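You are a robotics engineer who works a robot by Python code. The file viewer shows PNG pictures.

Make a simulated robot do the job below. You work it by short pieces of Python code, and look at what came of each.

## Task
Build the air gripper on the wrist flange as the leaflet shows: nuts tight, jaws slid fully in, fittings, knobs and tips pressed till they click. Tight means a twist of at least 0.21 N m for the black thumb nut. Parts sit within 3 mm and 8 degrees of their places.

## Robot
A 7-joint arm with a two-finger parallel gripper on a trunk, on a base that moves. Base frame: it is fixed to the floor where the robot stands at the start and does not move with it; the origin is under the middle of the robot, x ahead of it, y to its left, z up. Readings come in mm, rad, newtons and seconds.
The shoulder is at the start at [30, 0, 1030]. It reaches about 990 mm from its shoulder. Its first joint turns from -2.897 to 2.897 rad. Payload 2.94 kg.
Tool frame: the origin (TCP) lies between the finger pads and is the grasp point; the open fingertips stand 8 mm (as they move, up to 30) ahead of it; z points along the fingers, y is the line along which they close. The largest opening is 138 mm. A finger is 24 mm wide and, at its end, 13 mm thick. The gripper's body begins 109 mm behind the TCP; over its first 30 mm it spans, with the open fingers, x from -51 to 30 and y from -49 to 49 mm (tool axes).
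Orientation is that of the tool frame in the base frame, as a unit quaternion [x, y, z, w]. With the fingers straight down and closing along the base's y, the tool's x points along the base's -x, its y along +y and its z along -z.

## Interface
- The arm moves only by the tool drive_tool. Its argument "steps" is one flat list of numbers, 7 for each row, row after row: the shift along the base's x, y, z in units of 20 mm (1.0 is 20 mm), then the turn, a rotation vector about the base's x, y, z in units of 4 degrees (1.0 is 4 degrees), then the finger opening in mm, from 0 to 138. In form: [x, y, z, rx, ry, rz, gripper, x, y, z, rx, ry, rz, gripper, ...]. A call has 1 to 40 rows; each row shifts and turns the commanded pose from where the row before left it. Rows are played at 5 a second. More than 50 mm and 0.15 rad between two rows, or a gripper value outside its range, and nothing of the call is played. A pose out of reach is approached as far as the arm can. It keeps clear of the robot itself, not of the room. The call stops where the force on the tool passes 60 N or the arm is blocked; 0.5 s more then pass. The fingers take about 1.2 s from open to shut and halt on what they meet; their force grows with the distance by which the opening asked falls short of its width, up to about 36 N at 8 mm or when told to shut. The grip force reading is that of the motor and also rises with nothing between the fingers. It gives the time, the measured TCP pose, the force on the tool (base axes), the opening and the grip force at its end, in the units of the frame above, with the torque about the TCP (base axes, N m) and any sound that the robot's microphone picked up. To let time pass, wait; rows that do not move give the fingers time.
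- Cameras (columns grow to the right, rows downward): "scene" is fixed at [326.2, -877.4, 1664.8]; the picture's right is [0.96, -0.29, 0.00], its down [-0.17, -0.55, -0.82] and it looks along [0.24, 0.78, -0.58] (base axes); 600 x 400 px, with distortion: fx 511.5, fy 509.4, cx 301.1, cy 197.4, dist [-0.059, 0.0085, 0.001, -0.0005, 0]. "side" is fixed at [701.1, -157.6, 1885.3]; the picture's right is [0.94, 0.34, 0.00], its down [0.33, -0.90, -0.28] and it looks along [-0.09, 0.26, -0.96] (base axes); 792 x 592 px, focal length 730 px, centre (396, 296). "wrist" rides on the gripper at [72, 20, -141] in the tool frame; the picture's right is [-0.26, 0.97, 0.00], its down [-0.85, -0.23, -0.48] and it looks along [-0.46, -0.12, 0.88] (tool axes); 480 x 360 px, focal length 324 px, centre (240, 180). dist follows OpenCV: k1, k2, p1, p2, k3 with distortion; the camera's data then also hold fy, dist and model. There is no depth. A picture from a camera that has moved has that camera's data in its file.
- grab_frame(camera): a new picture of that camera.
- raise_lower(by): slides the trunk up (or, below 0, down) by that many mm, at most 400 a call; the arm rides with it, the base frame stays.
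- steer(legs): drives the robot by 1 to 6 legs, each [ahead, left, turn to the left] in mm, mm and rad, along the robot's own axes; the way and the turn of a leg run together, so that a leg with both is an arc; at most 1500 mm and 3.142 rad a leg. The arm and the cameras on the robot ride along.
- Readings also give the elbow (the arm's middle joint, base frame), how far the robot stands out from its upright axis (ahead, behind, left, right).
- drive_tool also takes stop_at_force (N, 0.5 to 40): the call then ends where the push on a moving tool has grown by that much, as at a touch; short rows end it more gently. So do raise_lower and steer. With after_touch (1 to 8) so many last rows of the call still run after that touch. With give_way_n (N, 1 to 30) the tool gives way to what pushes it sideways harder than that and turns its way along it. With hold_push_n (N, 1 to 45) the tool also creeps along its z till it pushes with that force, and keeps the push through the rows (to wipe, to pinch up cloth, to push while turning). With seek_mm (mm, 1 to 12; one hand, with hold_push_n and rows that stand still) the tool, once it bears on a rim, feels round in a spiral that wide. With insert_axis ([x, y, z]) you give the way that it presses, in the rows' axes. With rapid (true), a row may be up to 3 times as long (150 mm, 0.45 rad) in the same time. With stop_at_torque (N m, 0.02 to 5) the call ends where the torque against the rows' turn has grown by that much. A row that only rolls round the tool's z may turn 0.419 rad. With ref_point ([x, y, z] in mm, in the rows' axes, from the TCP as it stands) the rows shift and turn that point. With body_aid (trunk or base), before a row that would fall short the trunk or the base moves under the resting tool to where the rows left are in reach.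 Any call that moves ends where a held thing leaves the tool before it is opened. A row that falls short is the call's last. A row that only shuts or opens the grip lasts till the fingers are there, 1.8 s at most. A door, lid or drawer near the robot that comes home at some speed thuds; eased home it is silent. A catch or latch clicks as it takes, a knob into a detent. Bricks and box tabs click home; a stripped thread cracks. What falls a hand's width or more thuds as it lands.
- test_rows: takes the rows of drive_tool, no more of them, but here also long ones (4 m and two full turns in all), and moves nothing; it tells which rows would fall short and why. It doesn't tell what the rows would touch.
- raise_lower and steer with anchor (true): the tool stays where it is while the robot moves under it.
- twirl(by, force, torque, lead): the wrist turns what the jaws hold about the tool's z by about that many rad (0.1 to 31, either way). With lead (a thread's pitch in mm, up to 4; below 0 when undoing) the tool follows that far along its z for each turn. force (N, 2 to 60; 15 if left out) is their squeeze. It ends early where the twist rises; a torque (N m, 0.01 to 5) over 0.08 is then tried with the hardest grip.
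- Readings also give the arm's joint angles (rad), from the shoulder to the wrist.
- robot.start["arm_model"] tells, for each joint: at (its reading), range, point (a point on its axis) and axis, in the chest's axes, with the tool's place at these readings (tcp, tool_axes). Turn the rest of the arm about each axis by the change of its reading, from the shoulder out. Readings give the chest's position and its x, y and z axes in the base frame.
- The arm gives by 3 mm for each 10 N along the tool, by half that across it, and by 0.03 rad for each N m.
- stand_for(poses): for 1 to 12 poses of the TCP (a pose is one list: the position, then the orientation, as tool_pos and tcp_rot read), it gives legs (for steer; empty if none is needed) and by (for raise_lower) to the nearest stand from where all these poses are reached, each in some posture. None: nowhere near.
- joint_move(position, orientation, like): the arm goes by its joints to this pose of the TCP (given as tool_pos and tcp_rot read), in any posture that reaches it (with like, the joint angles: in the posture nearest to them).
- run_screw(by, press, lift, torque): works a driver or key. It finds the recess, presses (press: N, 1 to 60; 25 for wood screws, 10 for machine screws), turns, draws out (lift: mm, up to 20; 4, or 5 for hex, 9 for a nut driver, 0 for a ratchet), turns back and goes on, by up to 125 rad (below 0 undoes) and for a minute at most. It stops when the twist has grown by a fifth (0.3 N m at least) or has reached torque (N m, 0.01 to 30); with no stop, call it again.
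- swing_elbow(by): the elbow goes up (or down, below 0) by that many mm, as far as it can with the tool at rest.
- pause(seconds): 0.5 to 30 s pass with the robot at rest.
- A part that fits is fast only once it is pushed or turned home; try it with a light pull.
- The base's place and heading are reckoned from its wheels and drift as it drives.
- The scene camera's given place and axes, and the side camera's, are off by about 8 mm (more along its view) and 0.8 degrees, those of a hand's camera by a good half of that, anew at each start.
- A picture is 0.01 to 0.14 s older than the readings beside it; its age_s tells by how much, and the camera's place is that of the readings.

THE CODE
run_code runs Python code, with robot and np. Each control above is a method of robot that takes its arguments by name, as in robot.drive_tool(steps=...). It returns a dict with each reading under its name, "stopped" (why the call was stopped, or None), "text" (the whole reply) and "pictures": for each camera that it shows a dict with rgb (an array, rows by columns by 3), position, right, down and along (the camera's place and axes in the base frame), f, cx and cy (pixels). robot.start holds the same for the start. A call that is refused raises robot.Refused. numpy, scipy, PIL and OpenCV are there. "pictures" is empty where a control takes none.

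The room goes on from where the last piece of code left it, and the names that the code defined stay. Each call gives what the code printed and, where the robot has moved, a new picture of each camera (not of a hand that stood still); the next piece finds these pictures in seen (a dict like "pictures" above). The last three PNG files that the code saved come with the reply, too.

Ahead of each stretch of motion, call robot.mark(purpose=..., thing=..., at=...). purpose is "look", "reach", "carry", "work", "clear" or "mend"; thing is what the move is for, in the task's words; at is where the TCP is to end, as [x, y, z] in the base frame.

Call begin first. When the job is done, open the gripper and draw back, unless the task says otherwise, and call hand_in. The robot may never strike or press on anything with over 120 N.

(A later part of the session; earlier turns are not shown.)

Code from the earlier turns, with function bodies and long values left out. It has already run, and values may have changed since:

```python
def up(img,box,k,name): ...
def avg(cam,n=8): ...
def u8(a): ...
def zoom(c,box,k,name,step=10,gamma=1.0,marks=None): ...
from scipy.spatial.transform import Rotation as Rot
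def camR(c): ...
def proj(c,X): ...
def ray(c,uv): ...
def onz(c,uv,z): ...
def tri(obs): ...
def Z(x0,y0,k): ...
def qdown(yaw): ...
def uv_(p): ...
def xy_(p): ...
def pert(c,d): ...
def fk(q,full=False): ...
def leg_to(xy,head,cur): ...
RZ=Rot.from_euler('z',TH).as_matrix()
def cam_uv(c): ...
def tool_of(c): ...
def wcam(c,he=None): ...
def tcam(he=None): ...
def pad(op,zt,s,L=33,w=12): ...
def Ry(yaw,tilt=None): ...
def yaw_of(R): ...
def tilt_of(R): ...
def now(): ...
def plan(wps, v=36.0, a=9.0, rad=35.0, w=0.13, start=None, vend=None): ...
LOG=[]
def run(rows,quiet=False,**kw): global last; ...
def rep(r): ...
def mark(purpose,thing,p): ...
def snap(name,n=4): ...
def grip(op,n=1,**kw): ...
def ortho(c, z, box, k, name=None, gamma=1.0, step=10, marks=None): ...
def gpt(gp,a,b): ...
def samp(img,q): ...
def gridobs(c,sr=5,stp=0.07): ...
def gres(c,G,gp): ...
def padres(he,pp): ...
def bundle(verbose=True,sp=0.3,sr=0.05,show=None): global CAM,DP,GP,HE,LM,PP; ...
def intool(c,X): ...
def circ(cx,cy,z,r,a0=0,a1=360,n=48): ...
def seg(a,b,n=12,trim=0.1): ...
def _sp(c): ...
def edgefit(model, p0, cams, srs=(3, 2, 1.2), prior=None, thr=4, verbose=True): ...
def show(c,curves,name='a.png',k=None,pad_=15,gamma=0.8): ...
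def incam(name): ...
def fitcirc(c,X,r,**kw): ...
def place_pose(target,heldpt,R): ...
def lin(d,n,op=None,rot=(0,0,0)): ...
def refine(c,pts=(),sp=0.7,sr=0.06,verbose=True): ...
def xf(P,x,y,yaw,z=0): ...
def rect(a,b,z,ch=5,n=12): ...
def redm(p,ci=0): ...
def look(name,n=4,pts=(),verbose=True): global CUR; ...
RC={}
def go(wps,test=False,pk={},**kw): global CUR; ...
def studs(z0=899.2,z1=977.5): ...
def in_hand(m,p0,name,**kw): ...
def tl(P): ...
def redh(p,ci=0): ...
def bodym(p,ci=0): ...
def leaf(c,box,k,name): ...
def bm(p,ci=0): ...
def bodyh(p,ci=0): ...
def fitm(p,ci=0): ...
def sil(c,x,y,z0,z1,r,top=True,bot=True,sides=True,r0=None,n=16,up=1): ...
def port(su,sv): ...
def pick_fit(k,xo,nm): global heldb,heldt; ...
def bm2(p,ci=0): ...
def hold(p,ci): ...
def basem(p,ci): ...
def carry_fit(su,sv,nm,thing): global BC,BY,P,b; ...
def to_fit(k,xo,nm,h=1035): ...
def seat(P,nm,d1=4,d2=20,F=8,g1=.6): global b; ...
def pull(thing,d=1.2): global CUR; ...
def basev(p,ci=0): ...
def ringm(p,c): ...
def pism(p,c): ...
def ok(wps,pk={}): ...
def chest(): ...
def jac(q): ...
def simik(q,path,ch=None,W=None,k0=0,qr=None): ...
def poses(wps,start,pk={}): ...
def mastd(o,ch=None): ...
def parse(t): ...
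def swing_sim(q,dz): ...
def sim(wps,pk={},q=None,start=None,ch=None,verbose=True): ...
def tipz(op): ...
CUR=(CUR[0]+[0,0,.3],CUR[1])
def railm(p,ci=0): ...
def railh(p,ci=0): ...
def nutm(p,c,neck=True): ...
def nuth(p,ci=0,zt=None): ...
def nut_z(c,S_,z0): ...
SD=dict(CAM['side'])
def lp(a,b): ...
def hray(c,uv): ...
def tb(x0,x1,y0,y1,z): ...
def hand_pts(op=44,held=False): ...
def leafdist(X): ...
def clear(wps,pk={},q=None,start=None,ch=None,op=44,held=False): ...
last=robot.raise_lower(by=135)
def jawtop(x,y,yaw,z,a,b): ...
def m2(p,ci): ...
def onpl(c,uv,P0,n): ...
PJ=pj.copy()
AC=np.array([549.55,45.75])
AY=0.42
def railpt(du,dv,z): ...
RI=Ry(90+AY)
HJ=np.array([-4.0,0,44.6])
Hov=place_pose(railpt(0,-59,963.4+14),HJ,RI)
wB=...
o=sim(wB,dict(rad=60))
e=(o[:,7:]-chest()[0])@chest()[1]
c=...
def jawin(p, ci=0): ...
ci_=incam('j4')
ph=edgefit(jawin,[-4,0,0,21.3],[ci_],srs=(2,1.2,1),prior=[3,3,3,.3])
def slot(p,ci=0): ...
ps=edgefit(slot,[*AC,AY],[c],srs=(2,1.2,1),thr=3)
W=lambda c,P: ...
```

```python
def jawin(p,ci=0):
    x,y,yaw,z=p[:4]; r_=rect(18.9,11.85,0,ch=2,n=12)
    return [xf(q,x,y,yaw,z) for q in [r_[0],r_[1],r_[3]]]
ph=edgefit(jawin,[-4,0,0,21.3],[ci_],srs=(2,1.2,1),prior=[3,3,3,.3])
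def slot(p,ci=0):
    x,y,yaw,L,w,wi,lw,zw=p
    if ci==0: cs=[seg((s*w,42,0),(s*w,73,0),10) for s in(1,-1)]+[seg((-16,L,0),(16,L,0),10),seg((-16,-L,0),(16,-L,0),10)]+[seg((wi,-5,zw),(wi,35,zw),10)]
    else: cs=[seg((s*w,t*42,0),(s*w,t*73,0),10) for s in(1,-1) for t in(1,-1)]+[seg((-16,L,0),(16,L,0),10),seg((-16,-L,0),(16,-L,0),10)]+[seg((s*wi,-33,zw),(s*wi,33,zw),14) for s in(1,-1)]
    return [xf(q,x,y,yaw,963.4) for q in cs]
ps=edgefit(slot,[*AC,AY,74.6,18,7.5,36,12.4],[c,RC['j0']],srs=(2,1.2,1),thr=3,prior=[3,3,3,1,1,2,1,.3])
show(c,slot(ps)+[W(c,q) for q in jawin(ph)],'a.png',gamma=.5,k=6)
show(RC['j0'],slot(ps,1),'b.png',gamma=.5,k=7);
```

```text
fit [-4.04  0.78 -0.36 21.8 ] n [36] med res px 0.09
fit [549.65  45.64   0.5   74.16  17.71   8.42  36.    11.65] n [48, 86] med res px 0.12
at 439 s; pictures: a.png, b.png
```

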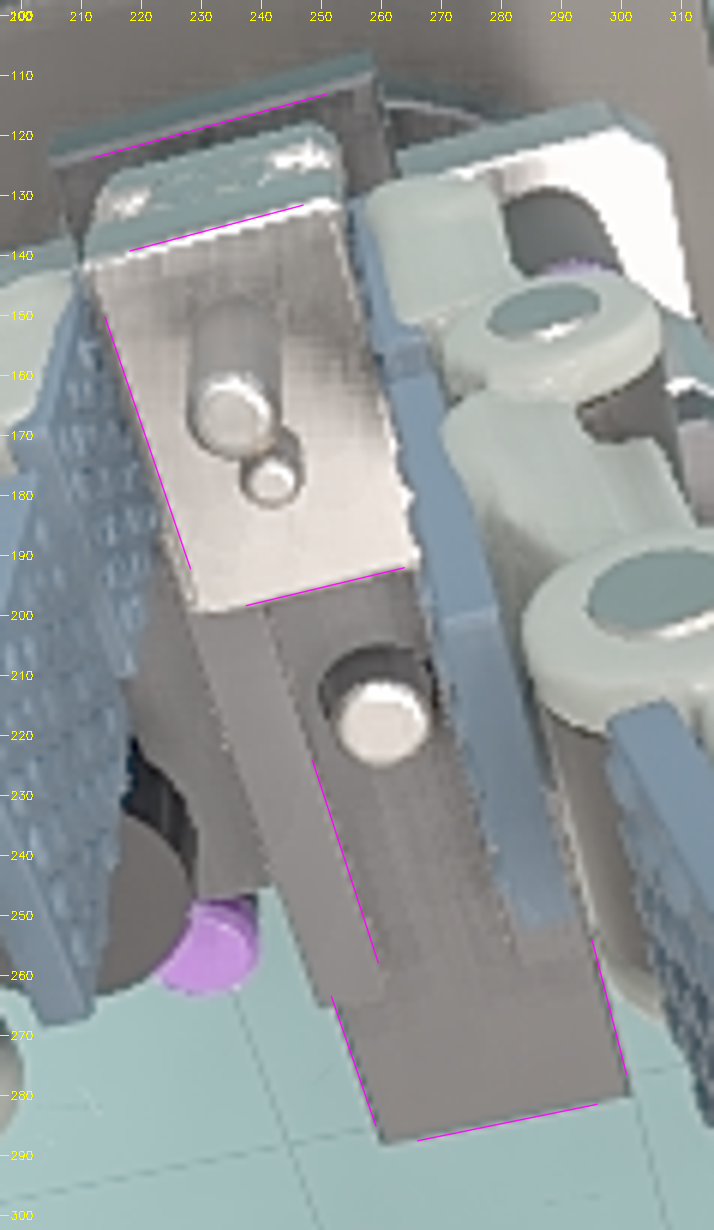

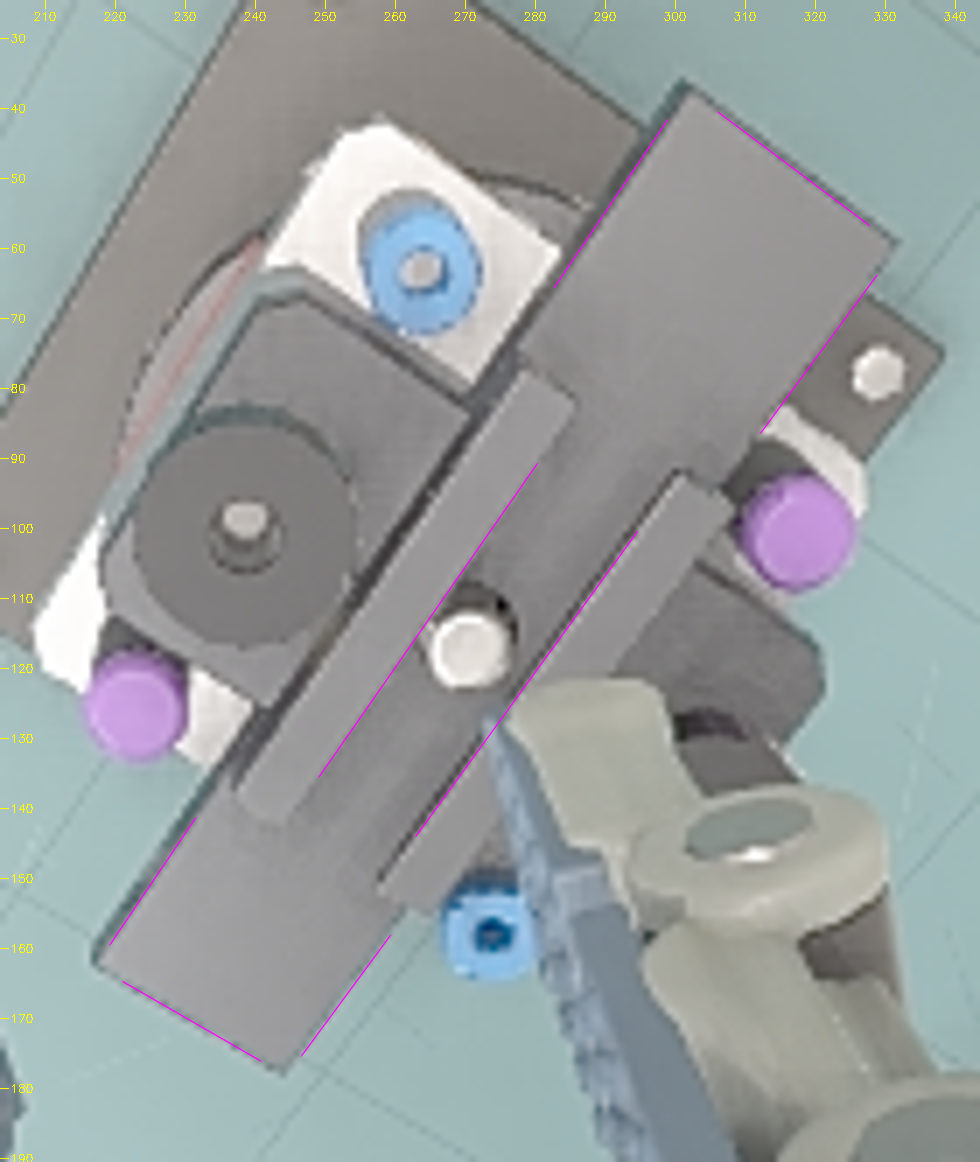

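```python
AC=np.array([549.62,45.68]); AY=0.48; RI=Ry(90+AY); HJ=np.array([-4.1,-0.1,44.6])
def jb(c): 
    b=c['tp']+c['tR']@HJ; d=xf(b-[AC[0],AC[1],963.4],0,0,-AY); return b,d
def rotto(R): return np.degrees(Rot.from_matrix(R@CUR[1].T).as_rotvec())
b,d=jb(c); print(b,d,rotto(RI))
e=railpt(0,-58.5,963.4)-b
run(lin([e[0]*.7,e[1]*.7,-10],2,rot=rotto(RI)*.8),quiet=True)
c=look('j5'); b,d=jb(c); print(b,d,rotto(RI))
e=railpt(0,-58.5,963.4)-b
run(lin([e[0]*.7,0,-1],1)+lin([0,0,-(d[2]+1.0)],5),stop_at_force=2.5)
c=look('j6'); b,d=jb(c); print(b,d,rotto(RI))
last=robot.pause(seconds=0.5); print(last['mean force'])
```

```text
[549.05 -11.72 977.93] [ -1.05 -57.39  14.53] [0.22 0.15 0.48]
refine [ 0.35 -0.99  1.07 -0.03 -0.08  0.01] tcp shift [ 0.52 -1.06  1.05] n 319 res 0.09
[549.77 -13.25 967.75] [ -0.34 -58.92   4.35] [ 0.03 -0.24  0.02]
t 441.8 p [ 550.76  -17.46 1008.56] yaw 90.49 tilt [-0.04  0.29] F [0.25 0.97 0.4 ] M [ 0.01 -0.04  0.  ] op 24.1 gf 36.4 | stop: stopped in row 6: the force on the tool changed by as much as was asked; the commanded pose now lies on the row's line, as far along as the tool got ["joints allow a turn about the tool's z of: [4.887, -1.047]", 'stops so far: 3', "stopped in row 6: the force on the tool changed by as much as was asked; the commanded pose now lies on the row's line, as far along as the tool got"]
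refine [-0.07 -0.29 -0.11 -0.02 -0.04 -0.  ] tcp shift [ 0.03 -0.33 -0.12] n 322 res 0.09
[550.66 -13.73 963.83] [  0.54 -59.42   0.43] [ 0.05 -0.25 -0.  ]
[-0.06, 0.18, 0.5]
at 442 s; pictures: scene, wrist, side
```

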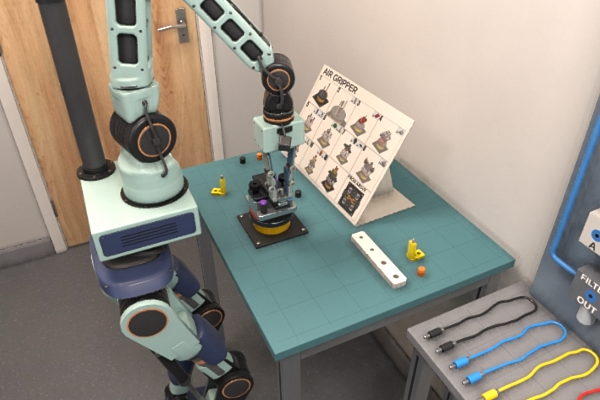

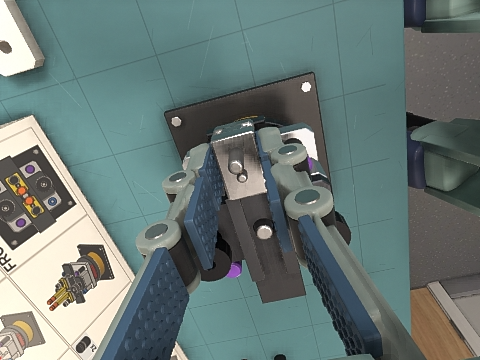

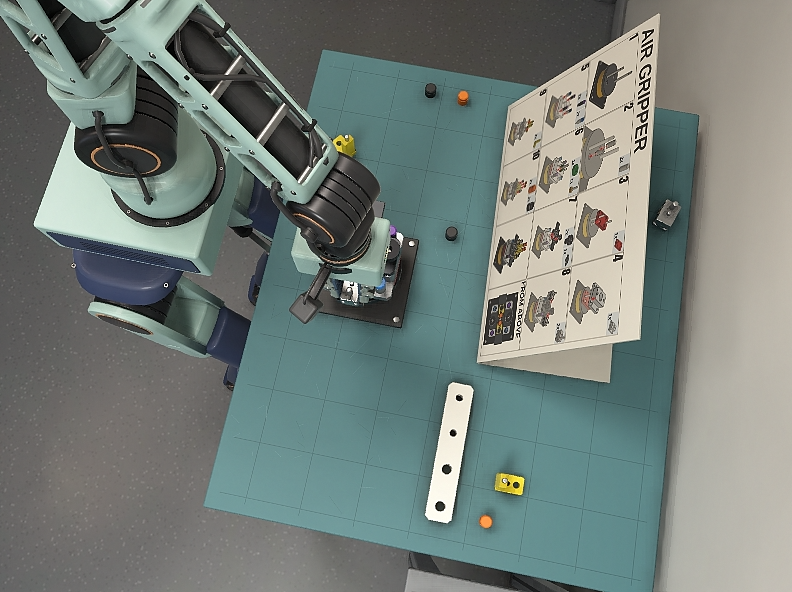

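```python
ax=railpt(0,1,0)-railpt(0,0,0)
mark('work','jaw',place_pose(railpt(0,-25,963.4),HJ,RI))
run(lin(ax*2+[-0.5,0,-0.2],1)+lin(ax*6,3)+lin(ax*22,6)+lin(ax*8,5),stop_at_force=7)
c=look('j7',n=12); b,d=jb(c); print(b,d,rotto(RI))
last=robot.pause(seconds=0.5); print(RZ.T@np.array(last['mean force']))
zoom(c,(150,60,350,300),4,'a.png',gamma=.6);
```

```text
t 446.2 p [ 549.57   17.71 1008.51] yaw 90.58 tilt [-0.27 -0.16] F [-0.16 -4.43 -0.4 ] M [-0.15 -0.04  0.  ] op 24.1 gf 35.7 | stop: stopped in row 15: the force on the tool changed by as much as was asked; the commanded pose now lies on the row's line, as far along as the tool got ["joints allow a turn about the tool's z of: [4.712, -1.222]", 'stops so far: 3', "stopped in row 15: the force on the tool changed by as much as was asked; the commanded pose now lies on the row's line, as far along as the tool got"]
refine [ 0.09 -0.03  0.17  0.01 -0.02 -0.04] tcp shift [ 0.2  -0.04  0.19] n 304 res 0.10
[549.98  21.57 964.08] [  0.16 -24.11   0.68] [ 0.27  0.19 -0.06]
[ 0.11 -3.67 -0.94]
at 447 s; pictures: scene, wrist, side, a.png
```

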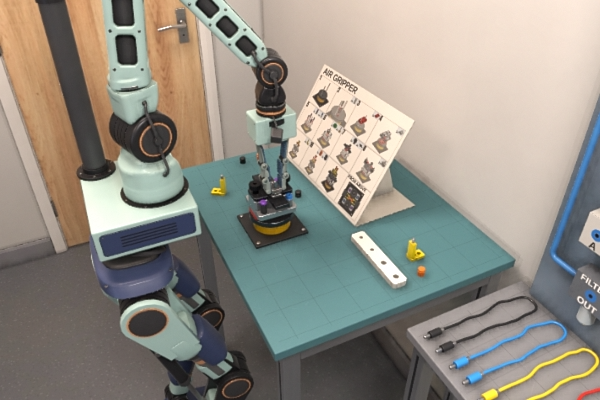

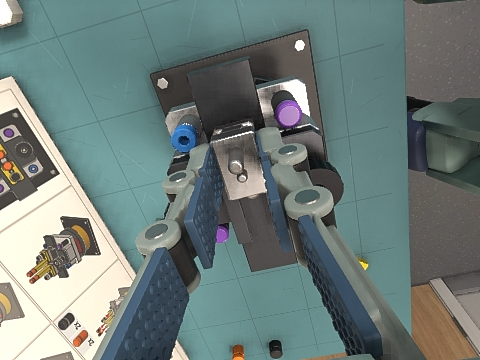

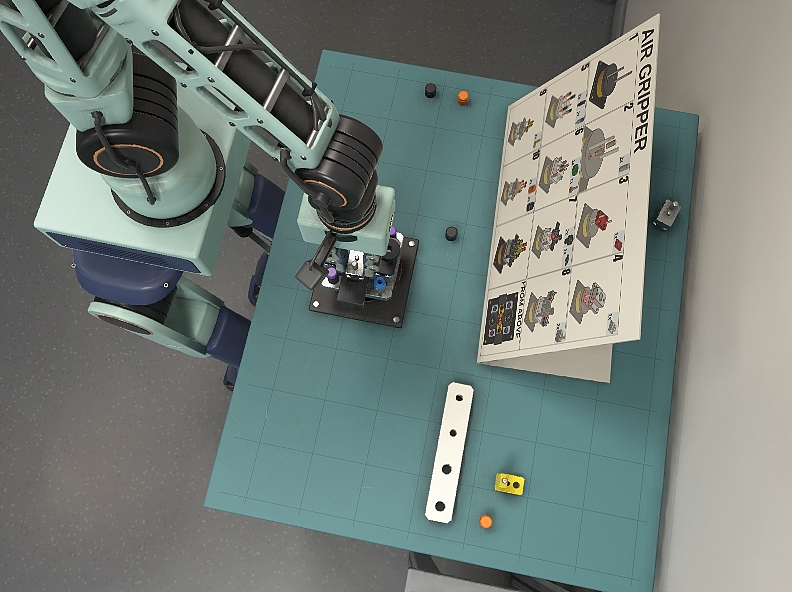

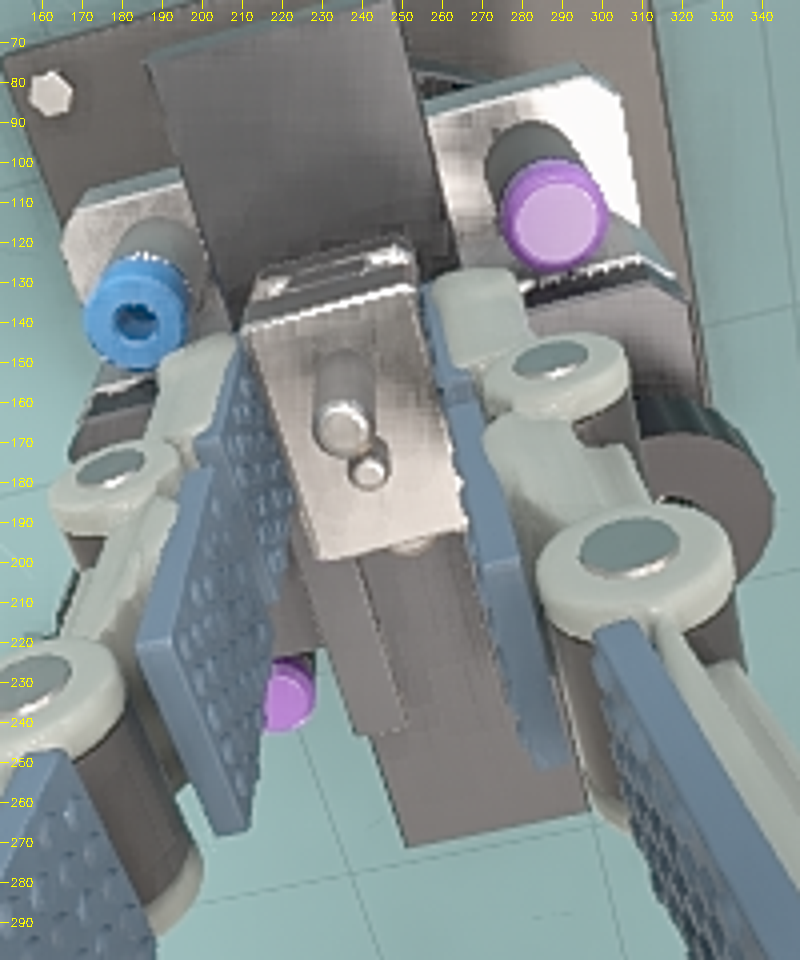

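```python
p1=edgefit(lambda p,ci:jawtop(*p,18.86,11.85),[*PJ[3:6],872.7],[RC['j1'],RC['j2'],SD],srs=(2,1.2,1),prior=[3,3,3,.5])
def jaw1pose(t):
    yaw=p1[2]; xd=-np.array([np.cos(np.radians(yaw)),np.sin(np.radians(yaw)),0]); R=Ry(yaw,xd*t)
    hc=np.array([p1[0],p1[1],849.36+19.3]); return hc-R@np.array([4,0,45.3-19.3]),R
J1,RJ1=jaw1pose(4.5); print(J1)
P0=CUR[0]
wC=[(P0+[0,0,45],RI,36),((800,170,1170),Ry(82,(0,-8,0)),40),((935,222,1195),Ry(76,(-3,-14,0)),40),((958,226,1060),Ry(73,(-2,-6.5,0)),40),(J1+[-5,1,50],RJ1,40),(J1,RJ1,40)]
print(ok(wC,dict(rad=50))); o=clear(wC,dict(rad=50),op=40)
```

```text
fit [978.65 226.47  70.92 872.5 ] n [43, 43, 47] med res px 0.10
[978.03 230.91 894.58]
True
[ 550.   18. 1014.] hand-leaf  198 wall  437 | fore  351 wrist  296 wall  444 | elbow [ 42. -14. 361.] d 294 [-0.32 -0.06 -0.53  2.49 -0.05  0.71 -1.75]
[ 550.   18. 1028.] hand-leaf  205 wall  436 | fore  358 wrist  303 wall  444 | elbow [ 29. -18. 361.] d 300 [-0.32 -0.1  -0.52  2.47 -0.08  0.76 -1.72]
[ 553.   20. 1048.] hand-leaf  212 wall  433 | fore  365 wrist  310 wall  440 | elbow [ 14. -23. 361.] d 312 [-0.32 -0.14 -0.5   2.43 -0.09  0.84 -1.69]
[ 572.   31. 1064.] hand-leaf  203 wall  415 | fore  360 wrist  303 wall  423 | elbow [ 19. -21. 361.] d 332 [-0.34 -0.13 -0.48  2.37 -0.08  0.88 -1.65]
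[ 600.   48. 1077.] hand-leaf  185 wall  389 | fore  347 wrist  287 wall  398 | elbow [ 34. -14. 361.] d 357 [-0.37 -0.09 -0.45  2.29 -0.04  0.91 -1.6 ]
[ 628.   65. 1090.] hand-leaf  166 wall  363 | fore  337 wrist  271 wall  373 | elbow [ 50.  -7. 361.] d 382 [-0.39 -0.04 -0.42  2.2  -0.02  0.94 -1.56]
[ 656.   82. 1103.] hand-leaf  148 wall  336 | fore  329 wrist  256 wall  348 | elbow [ 66.   1. 360.] d 409 [-0.41  0.01 -0.4   2.11  0.    0.96 -1.51]
[ 683.   99. 1116.] hand-leaf  130 wall  310 | fore  322 wrist  243 wall  323 | elbow [ 83.  10. 358.] d 436 [-0.43  0.06 -0.39  2.02  0.02  1.   -1.47]
[ 711.  116. 1129.] hand-leaf  111 wall  282 | fore  317 wrist  233 wall  298 | elbow [100.  19. 354.] d 464 [-0.44  0.11 -0.37  1.92  0.04  1.03 -1.43]
[ 739.  133. 1142.] hand-leaf   93 wall  255 | fore  315 wrist  225 wall  273 | elbow [118.  29. 349.] d 492 [-0.45  0.17 -0.36  1.81  0.06  1.07 -1.4 ]
[ 767.  150. 1154.] hand-leaf   74 wall  227 | fore  314 wrist  221 wall  248 | elbow [137.  40. 343.] d 520 [-0.46  0.23 -0.35  1.7   0.07  1.11 -1.36]
[ 795.  165. 1166.] hand-leaf   54 wall  199 | fore  314 wrist  217 wall  223 | elbow [158.  51. 335.] d 548 [-0.46  0.3  -0.35  1.58  0.09  1.14 -1.33]
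[ 826.  180. 1174.] hand-leaf   40 wall  168 | fore  313 wrist  214 wall  196 | elbow [180.  62. 323.] d 576 [-0.47  0.37 -0.35  1.45  0.1   1.18 -1.29]
[ 858.  192. 1181.] hand-leaf   45 wall  136 | fore  312 wrist  212 wall  168 | elbow [203.  73. 309.] d 603 [-0.46  0.46 -0.35  1.32  0.11  1.21 -1.26]
[ 890.  205. 1187.] hand-leaf   39 wall  103 | fore  312 wrist  212 wall  141 | elbow [228.  84. 291.] d 631 [-0.45  0.55 -0.35  1.16  0.12  1.26 -1.22]
[ 917.  215. 1185.] hand-leaf   36 wall   75 | fore  307 wrist  209 wall  116 | elbow [253.  92. 270.] d 653 [-0.44  0.64 -0.35  1.02  0.13  1.3  -1.18]
[ 935.  221. 1170.] hand-leaf   35 wall   57 | fore  291 wrist  194 wall   97 | elbow [273.  97. 249.] d 666 [-0.42  0.72 -0.35  0.93  0.14  1.32 -1.16]
[ 944.  224. 1140.] hand-leaf   35 wall   48 | fore  263 wrist  167 wall   83 | elbow [289. 100. 232.] d 670 [-0.41  0.78 -0.34  0.89  0.16  1.32 -1.15]
[ 950.  225. 1106.] hand-leaf   28 wall   43 | fore  231 wrist  137 wall   71 | elbow [304. 101. 214.] d 673 [-0.39  0.85 -0.33  0.87  0.18  1.31 -1.14]
[ 956.  226. 1071.] hand-leaf   28 wall   38 | fore  199 wrist  108 wall   60 | elbow [317. 102. 195.] d 676 [-0.38  0.91 -0.32  0.84  0.2   1.29 -1.13]
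[ 961.  227. 1037.] hand-leaf   30 wall   31 | fore  168 wrist   82 wall   51 | elbow [329. 103. 175.] d 678 [-0.36  0.98 -0.31  0.82  0.21  1.27 -1.12]
[ 966.  229. 1002.] hand-leaf   10 wall   25 | fore  137 wrist   60 wall   44 | elbow [339. 104. 156.] d 680 [-0.36  1.04 -0.3   0.8   0.22  1.24 -1.11]
[970. 231. 967.] hand-leaf    9 wall   19 | fore  105 wrist   47 wall   38 | elbow [349. 105. 134.] d 684 [-0.35  1.1  -0.3   0.77  0.23  1.22 -1.1 ]
[974. 232. 936.] hand-leaf    9 wall   14 | fore   78 wrist   45 wall   33 | elbow [357. 105. 113.] d 687 [-0.34  1.16 -0.29  0.74  0.24  1.2  -1.09]
[976. 231. 914.] hand-leaf    8 wall   12 | fore   58 wrist   44 wall   30 | elbow [361. 105.  99.] d 688 [-0.34  1.2  -0.29  0.73  0.24  1.17 -1.09]
[978. 231. 900.] hand-leaf    8 wall   10 | fore   46 wrist   44 wall   29 | elbow [364. 105.  90.] d 689 [-0.33  1.23 -0.28  0.71  0.25  1.16 -1.09]
[978. 231. 895.] hand-leaf    8 wall   10 | fore   41 wrist   43 wall   28 | elbow [365. 105.  87.] d 690 [-0.33  1.24 -0.28  0.71  0.25  1.15 -1.09]
at 447 s; pictures: scene, wrist, side
```

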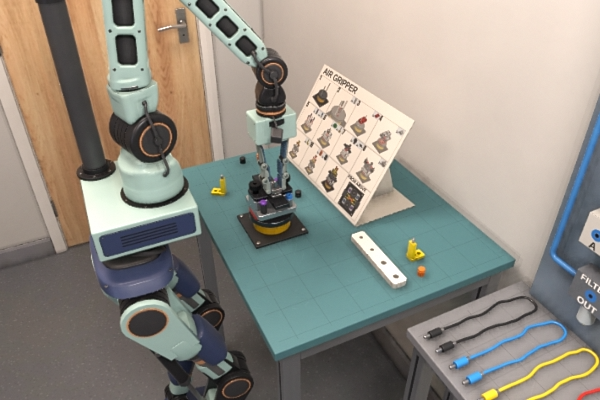

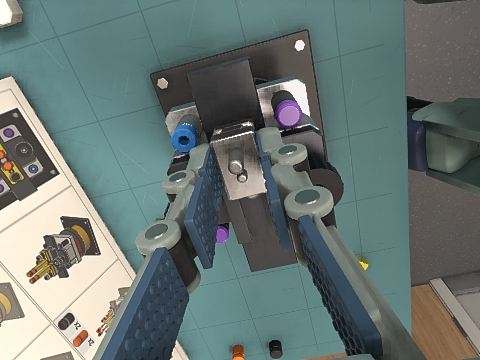

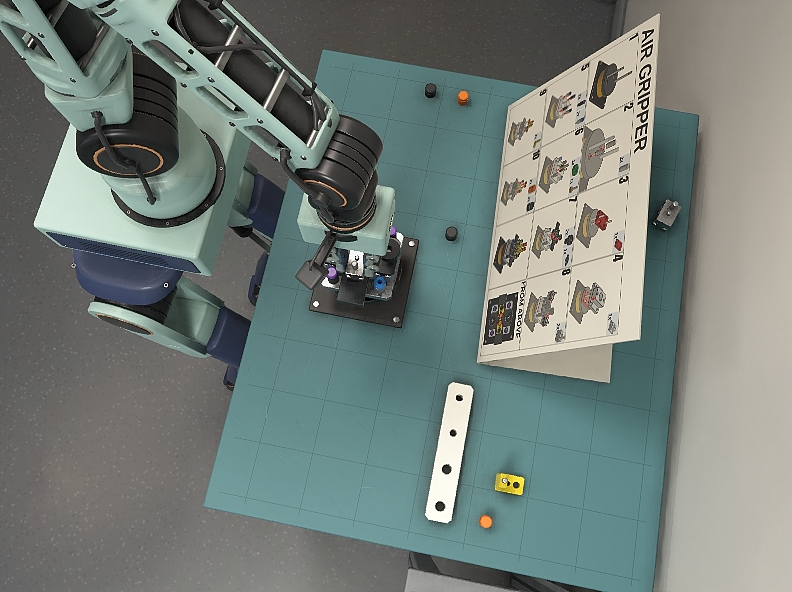

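```python
c1=RC['j1']; c2=RC['j2']
for q in[(380,245),(430,231),(479,218)]: print(onz(c1,q,852.4))
for q in[(402,293),(440,283),(479,274)]: print(onz(c2,q,852.4))
for q in[(277,2),(313,125)]: print('edge',onz(c1,q,852.4))
zoom(c1,(260,0,480,360),3,'a.png',gamma=.7,step=20); zoom(c2,(260,0,480,360),3,'b.png',gamma=.7,step=20);
sc=avg('scene',8); zoom(sc,(340,100,440,230),8,'c.png',gamma=1.3);
```

```text
[885.51 291.36 852.4 ]
[841.09 288.52 852.4 ]
[800.07 286.72 852.4 ]
[891.69 290.03 852.4 ]
[863.52 288.5  852.4 ]
[835.74 288.32 852.4 ]
edge [922.45  69.59 852.4 ]
edge [918.74 157.43 852.4 ]
at 447 s; pictures: a.png, b.png, c.png
```

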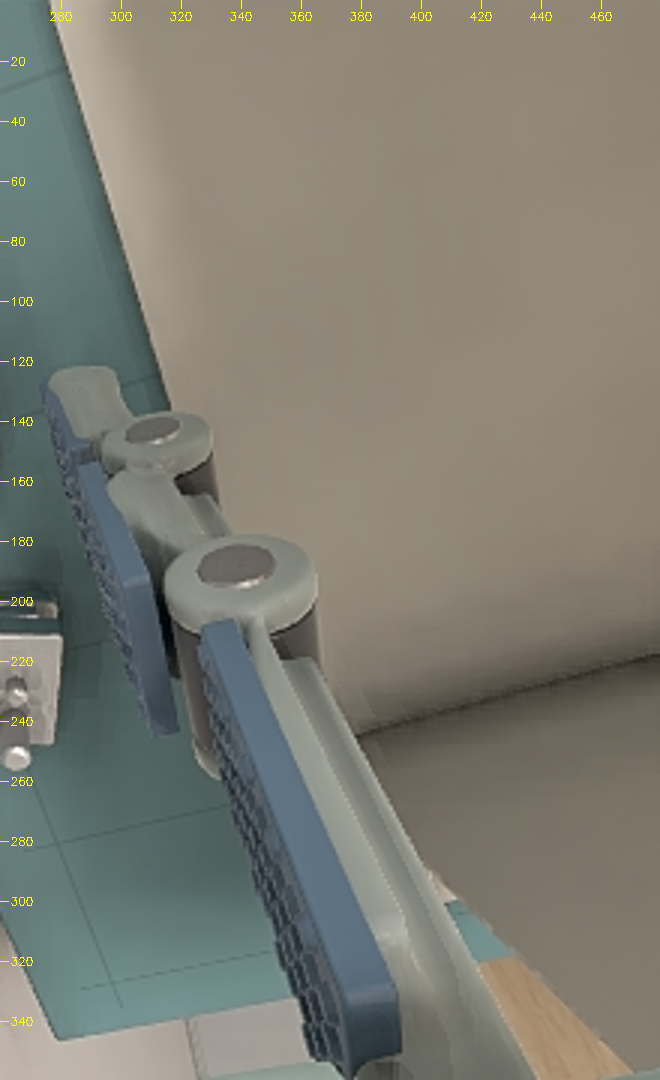

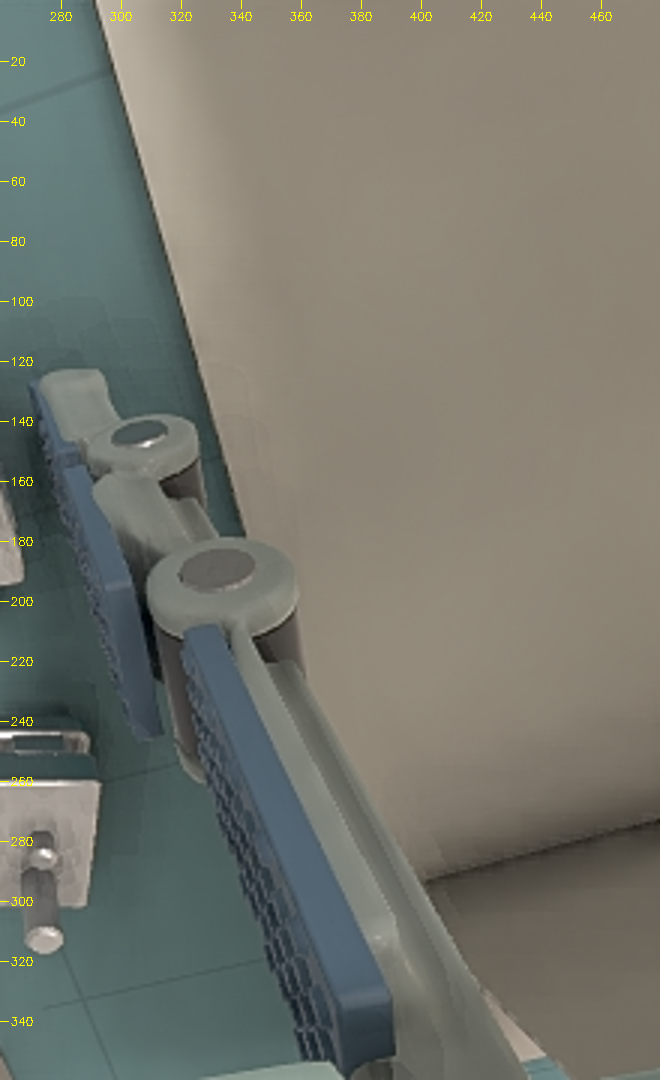

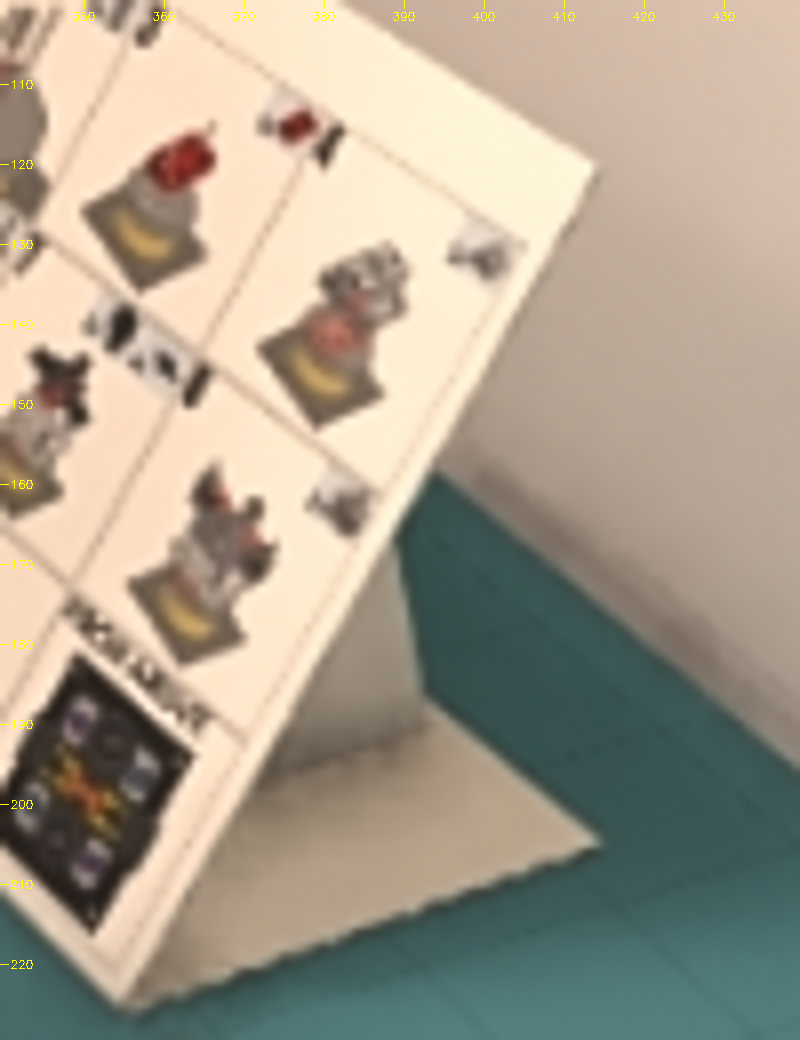

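```python
import re
def parse(t,k): 
    m=re.search(r'^'+k+r': (.*)$',t,re.M); return np.array(eval(m.group(1))) if m else None
E=[]
for t in LOG:
    e=parse(t,'elbow'); cp=parse(t,'chest position'); ca=parse(t,'chest axes')
    if e is None: continue
    ec=ca@(e-cp); E.append(ec)
    if 'body' in t.split('stops so far')[-1] or 'blocked' in t: print(ec.round(), t.split('\n')[-1][:200])
E=np.array(E); m=(E[:,0]<45)&(E[:,1]>-45); print(np.unique(E[m].round(),axis=0))
```

```text
[-55. -10. 352.] stopped in row 8: the arm was blocked (arm near the robot's body); the commanded pose is now the measured one
[-52. -12. 352.] stopped in row 3: the arm was blocked (arm near the robot's body); the commanded pose is now the measured one
[-48. -13. 353.] stopped in row 3: the arm was blocked (arm near the robot's body); the commanded pose is now the measured one
[[-55. -10. 352.]
 [-52. -13. 349.]
 [-52. -12. 352.]
 [-50. -16. 352.]
 [-48. -13. 353.]
 [-46. -24. 350.]
 [-42. -39. 351.]
 [-41. -44. 351.]
 [-41. -42. 354.]
 [-33. -19. 356.]
 [-33. -12. 356.]
 [-32. -21. 357.]
 [-31. -38. 352.]
 [-30. -39. 355.]
 [-30. -38. 355.]
 [-30. -37. 354.]
 [-24. -37. 357.]
 [-22. -35. 359.]
 [-16. -19. 359.]
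 [ -7. -43. 356.]
 [ -7. -38. 356.]
 [ -6. -24. 359.]
 [ -5. -17. 359.]
 [ -4. -44. 359.]
 [ -3. -31. 358.]
 [  1. -30. 360.]
 [  2. -27. 362.]
 [  5. -26. 360.]
 [  7. -25. 359.]
 [  9. -30. 360.]
 [  9. -30. 361.]
 [  9. -28. 363.]
 [  9. -26. 359.]
 [  9. -26. 360.]
 [ 10. -26. 362.]
 [ 10. -24. 359.]
 [ 10. -23. 362.]
 [ 13. -11. 359.]
 [ 14. -24. 360.]
 [ 14. -22. 362.]
 [ 22.  -8. 363.]
 [ 22.  -8. 364.]
 [ 43. -17. 361.]]
at 447 s; pictures: none, as the robot has not moved
```

```python
wC=[(P0+[0,0,48],RI,36),((800,170,1170),Ry(86,(0,-8,0)),40),((935,222,1195),Ry(84,(-1,-14,0)),40),((960,227,1060),Ry(83,(-1,-5.5,0)),40),((969,230,955),Ry(81,(-1,-3.3,0)),40),(J1+[-1,0,22],RJ1,40),(J1+[0,0,1.5],RJ1,40)]
pk=dict(rad=45,a=7)
print(ok(wC,pk)); o=clear(wC,pk,op=40)
```

```text
True
[ 550.   18. 1013.] hand-leaf  197 wall  437 | fore  350 wrist  295 wall  444 | elbow [ 43. -14. 361.] d 293 [-0.32 -0.06 -0.53  2.49 -0.05  0.7  -1.75]
[ 550.   18. 1024.] hand-leaf  203 wall  436 | fore  356 wrist  301 wall  444 | elbow [ 32. -17. 361.] d 298 [-0.32 -0.09 -0.52  2.47 -0.07  0.75 -1.73]
[ 550.   18. 1041.] hand-leaf  211 wall  436 | fore  364 wrist  309 wall  443 | elbow [ 18. -22. 361.] d 307 [-0.32 -0.13 -0.51  2.44 -0.09  0.81 -1.7 ]
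[ 559.   24. 1059.] hand-leaf  212 wall  427 | fore  366 wrist  310 wall  435 | elbow [ 11. -23. 360.] d 321 [-0.33 -0.15 -0.49  2.4  -0.09  0.87 -1.67]
[ 583.   38. 1072.] hand-leaf  197 wall  405 | fore  356 wrist  298 wall  413 | elbow [ 23. -19. 361.] d 343 [-0.35 -0.12 -0.46  2.33 -0.07  0.9  -1.64]
[ 612.   55. 1085.] hand-leaf  178 wall  378 | fore  344 wrist  281 wall  388 | elbow [ 39. -12. 361.] d 368 [-0.38 -0.07 -0.43  2.25 -0.04  0.93 -1.59]
[ 640.   73. 1098.] hand-leaf  159 wall  352 | fore  334 wrist  265 wall  362 | elbow [ 56.  -4. 361.] d 395 [-0.4  -0.03 -0.41  2.16 -0.01  0.95 -1.56]
[ 668.   90. 1110.] hand-leaf  141 wall  325 | fore  326 wrist  251 wall  337 | elbow [ 73.   5. 359.] d 422 [-0.42  0.03 -0.39  2.07  0.01  0.98 -1.52]
[ 697.  107. 1123.] hand-leaf  122 wall  297 | fore  320 wrist  239 wall  311 | elbow [ 91.  14. 356.] d 450 [-0.43  0.08 -0.38  1.97  0.03  1.01 -1.49]
[ 725.  124. 1136.] hand-leaf  103 wall  269 | fore  316 wrist  229 wall  285 | elbow [109.  24. 352.] d 478 [-0.45  0.14 -0.37  1.86  0.05  1.05 -1.46]
[ 754.  142. 1149.] hand-leaf   84 wall  241 | fore  315 wrist  223 wall  260 | elbow [128.  35. 346.] d 507 [-0.46  0.2  -0.36  1.75  0.07  1.09 -1.44]
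[ 782.  159. 1161.] hand-leaf   64 wall  213 | fore  314 wrist  219 wall  234 | elbow [148.  46. 339.] d 536 [-0.46  0.27 -0.35  1.63  0.08  1.13 -1.41]
[ 813.  174. 1171.] hand-leaf   44 wall  182 | fore  314 wrist  216 wall  207 | elbow [170.  56. 329.] d 564 [-0.46  0.34 -0.34  1.51  0.1   1.16 -1.39]
[ 845.  187. 1178.] hand-leaf   41 wall  150 | fore  312 wrist  213 wall  180 | elbow [193.  67. 316.] d 592 [-0.45  0.42 -0.34  1.38  0.11  1.2  -1.37]
[ 877.  200. 1184.] hand-leaf   44 wall  116 | fore  311 wrist  212 wall  151 | elbow [218.  77. 299.] d 619 [-0.44  0.51 -0.34  1.23  0.13  1.23 -1.35]
[ 909.  212. 1188.] hand-leaf   38 wall   84 | fore  311 wrist  212 wall  124 | elbow [244.  85. 279.] d 645 [-0.43  0.6  -0.33  1.07  0.14  1.28 -1.33]
[ 931.  220. 1178.] hand-leaf   38 wall   62 | fore  299 wrist  202 wall  102 | elbow [268.  90. 257.] d 663 [-0.41  0.69 -0.33  0.95  0.16  1.31 -1.32]
[ 943.  224. 1152.] hand-leaf   37 wall   51 | fore  274 wrist  178 wall   85 | elbow [286.  94. 238.] d 670 [-0.39  0.76 -0.32  0.89  0.17  1.32 -1.31]
[ 950.  225. 1117.] hand-leaf   33 wall   45 | fore  241 wrist  148 wall   72 | elbow [302.  96. 218.] d 674 [-0.37  0.83 -0.31  0.86  0.19  1.32 -1.31]
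[ 956.  226. 1082.] hand-leaf   30 wall   38 | fore  209 wrist  119 wall   59 | elbow [319.  97. 195.] d 679 [-0.36  0.91 -0.3   0.81  0.2   1.33 -1.31]
[ 961.  227. 1046.] hand-leaf   31 wall   33 | fore  177 wrist   92 wall   49 | elbow [332.  98. 174.] d 683 [-0.35  0.98 -0.29  0.78  0.21  1.32 -1.3 ]
[ 964.  228. 1011.] hand-leaf   27 wall   28 | fore  145 wrist   68 wall   43 | elbow [341. 100. 155.] d 684 [-0.34  1.04 -0.28  0.77  0.22  1.29 -1.29]
[967. 229. 976.] hand-leaf   22 wall   23 | fore  113 wrist   50 wall   37 | elbow [350. 101. 135.] d 685 [-0.33  1.1  -0.28  0.75  0.23  1.25 -1.28]
[971. 230. 947.] hand-leaf   18 wall   18 | fore   87 wrist   45 wall   33 | elbow [356. 103. 118.] d 687 [-0.33  1.15 -0.28  0.74  0.24  1.22 -1.22]
[975. 231. 927.] hand-leaf   12 wall   13 | fore   69 wrist   45 wall   31 | elbow [360. 105. 105.] d 688 [-0.34  1.18 -0.3   0.72  0.25  1.2  -1.14]
[977. 231. 911.] hand-leaf    9 wall   11 | fore   56 wrist   45 wall   29 | elbow [362. 106.  96.] d 689 [-0.34  1.21 -0.3   0.71  0.26  1.17 -1.1 ]
[978. 231. 900.] hand-leaf    8 wall   10 | fore   46 wrist   44 wall   29 | elbow [364. 106.  90.] d 690 [-0.34  1.23 -0.3   0.71  0.26  1.16 -1.1 ]
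[978. 231. 896.] hand-leaf    8 wall   10 | fore   43 wrist   44 wall   28 | elbow [364. 106.  87.] d 690 [-0.34  1.24 -0.3   0.71  0.26  1.16 -1.1 ]
at 447 s; pictures: scene, wrist, side
```

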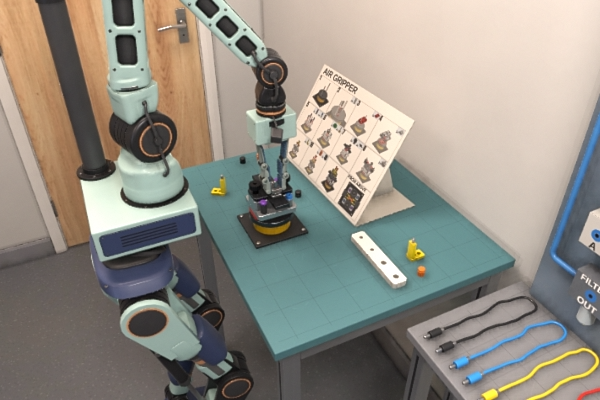

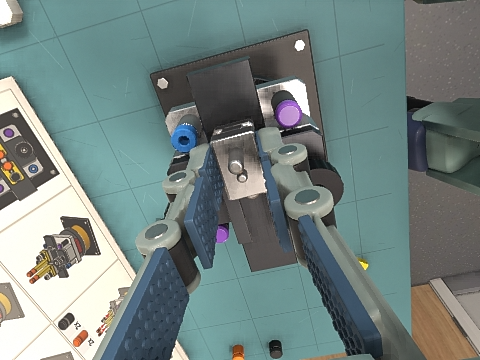

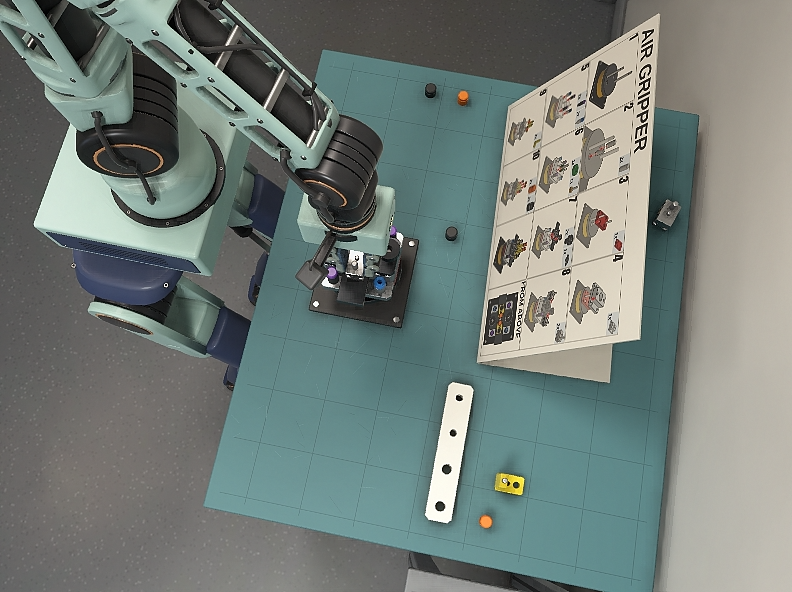

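```python
mark('clear','jaw',P0+[0,0,48]); grip(36)
mark('reach','jaw',J1)
r=go(wC,pk=pk); print(last['joint angles'])
c=look('j8',n=12); print(CUR[0],yaw_of(CUR[1]),tilt_of(CUR[1]),J1-CUR[0],rotto(RJ1))
p=edgefit(lambda p,ci:jawtop(*p,18.86,11.85),p1,[c],srs=(3,2,1.2),prior=[3,3,3,.4])
show(c,jawtop(*p,18.86,11.85),'a.png',pad_=50); print(intool(c,[p[0],p[1],849.36+19.3]))
```

```text
t 447.3 p [ 549.12   18.16 1009.13] yaw 90.54 tilt [0.38 0.13] F [-0.32  0.55 -0.5 ] M [0.   0.01 0.  ] op 36.6 gf 0.0 | stop: None ['mean force: [-0.06, -1.44, -0.4]', "joints allow a turn about the tool's z of: [4.712, -1.222]", 'stops so far: 3']
t 453.3 p [977.78 232.11 896.18] yaw 71.22 tilt [-0.91 -4.42] F [-0.2   0.03 -0.3 ] M [0.05 0.01 0.01] op 40.3 gf 0.1 | stop: None ["joints allow a turn about the tool's z of: [4.189, -2.094]", 'stops so far: 3']
[-0.337, 1.23, -0.3, 0.724, 0.274, 1.143, -1.11]
refine [-0.34 -1.12 -0.03 -0.02  0.    0.01] tcp shift [-0.36 -1.15 -0.05] n 35 res 0.02
[977.41 230.96 896.13] 71.23222482440809 [-0.92 -4.42] [ 0.62 -0.05 -1.55] [-0.52  0.16 -0.31]
fit [978.68 226.55  70.6  872.41] n [45] med res px 0.17
[ 4.03 -0.47 27.55]
at 453 s; pictures: scene, wrist, side, a.png
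```

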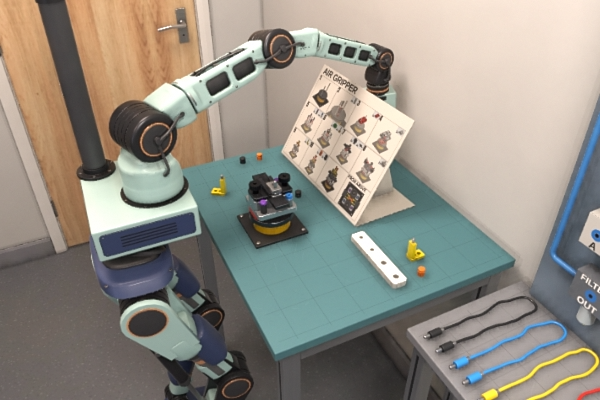

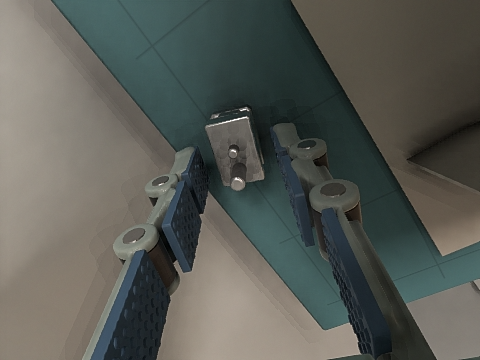

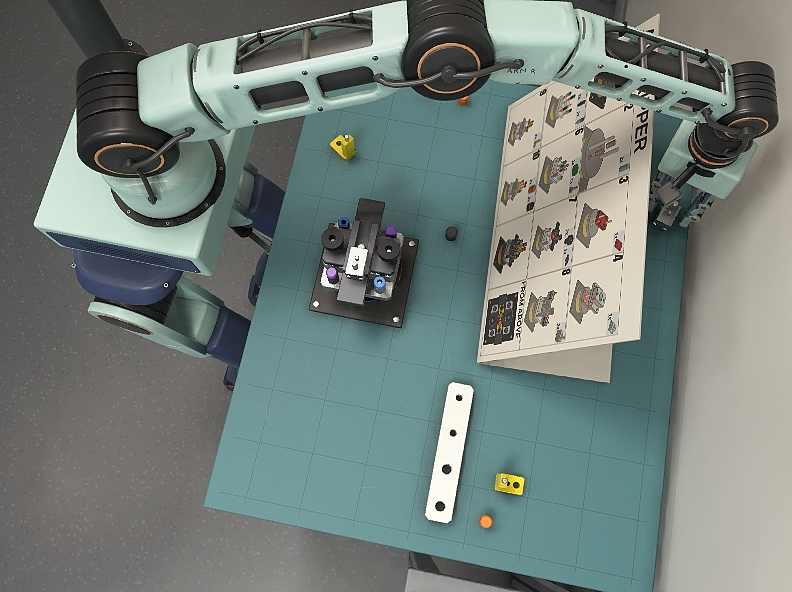

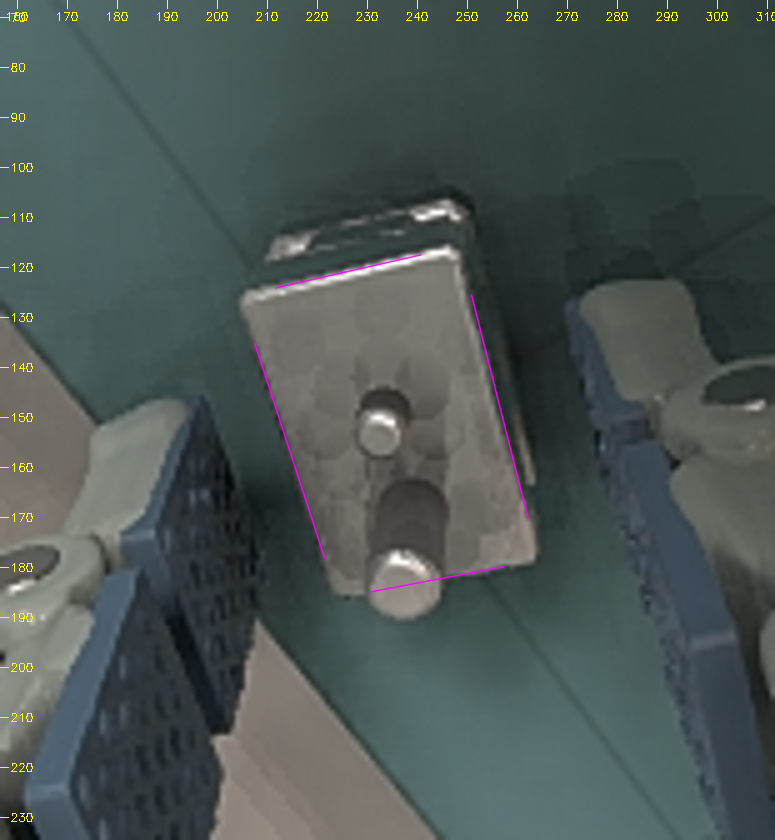

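```python
run(lin([0.3,0,-1.7],1,op=30,rot=rotto(RJ1)),quiet=True); grip(0)
c=look('j9',n=12); print(CUR[0],yaw_of(CUR[1]),tilt_of(CUR[1]))
ci_=incam('j9')
ph=edgefit(jawin,[4,0,0,22],[ci_],srs=(2,1.2,1),prior=[3,3,3,.5])
show(ci_,jawin(ph),'a.png',pad_=50);
```

```text
t 454.8 p [976.79 232.07 894.38] yaw 70.71 tilt [-1.38 -4.24] F [0.12 0.79 0.8 ] M [ 0.   -0.04  0.  ] op 24.4 gf 35.4 | stop: None ['mean force: [-0.17, -0.09, -0.14]', "joints allow a turn about the tool's z of: [4.189, -2.094]", 'stops so far: 3']
refine [ 0.69 -0.85  0.12 -0.03 -0.02  0.03] tcp shift [ 0.7  -0.89  0.11] n 25 res 0.03
[977.49 231.19 894.49] 70.74462369471695 [-1.4  -4.25]
fit [ 4.25 -0.35  0.74 21.39] n [34] med res px 0.09
at 455 s; pictures: scene, wrist, side, a.png
```

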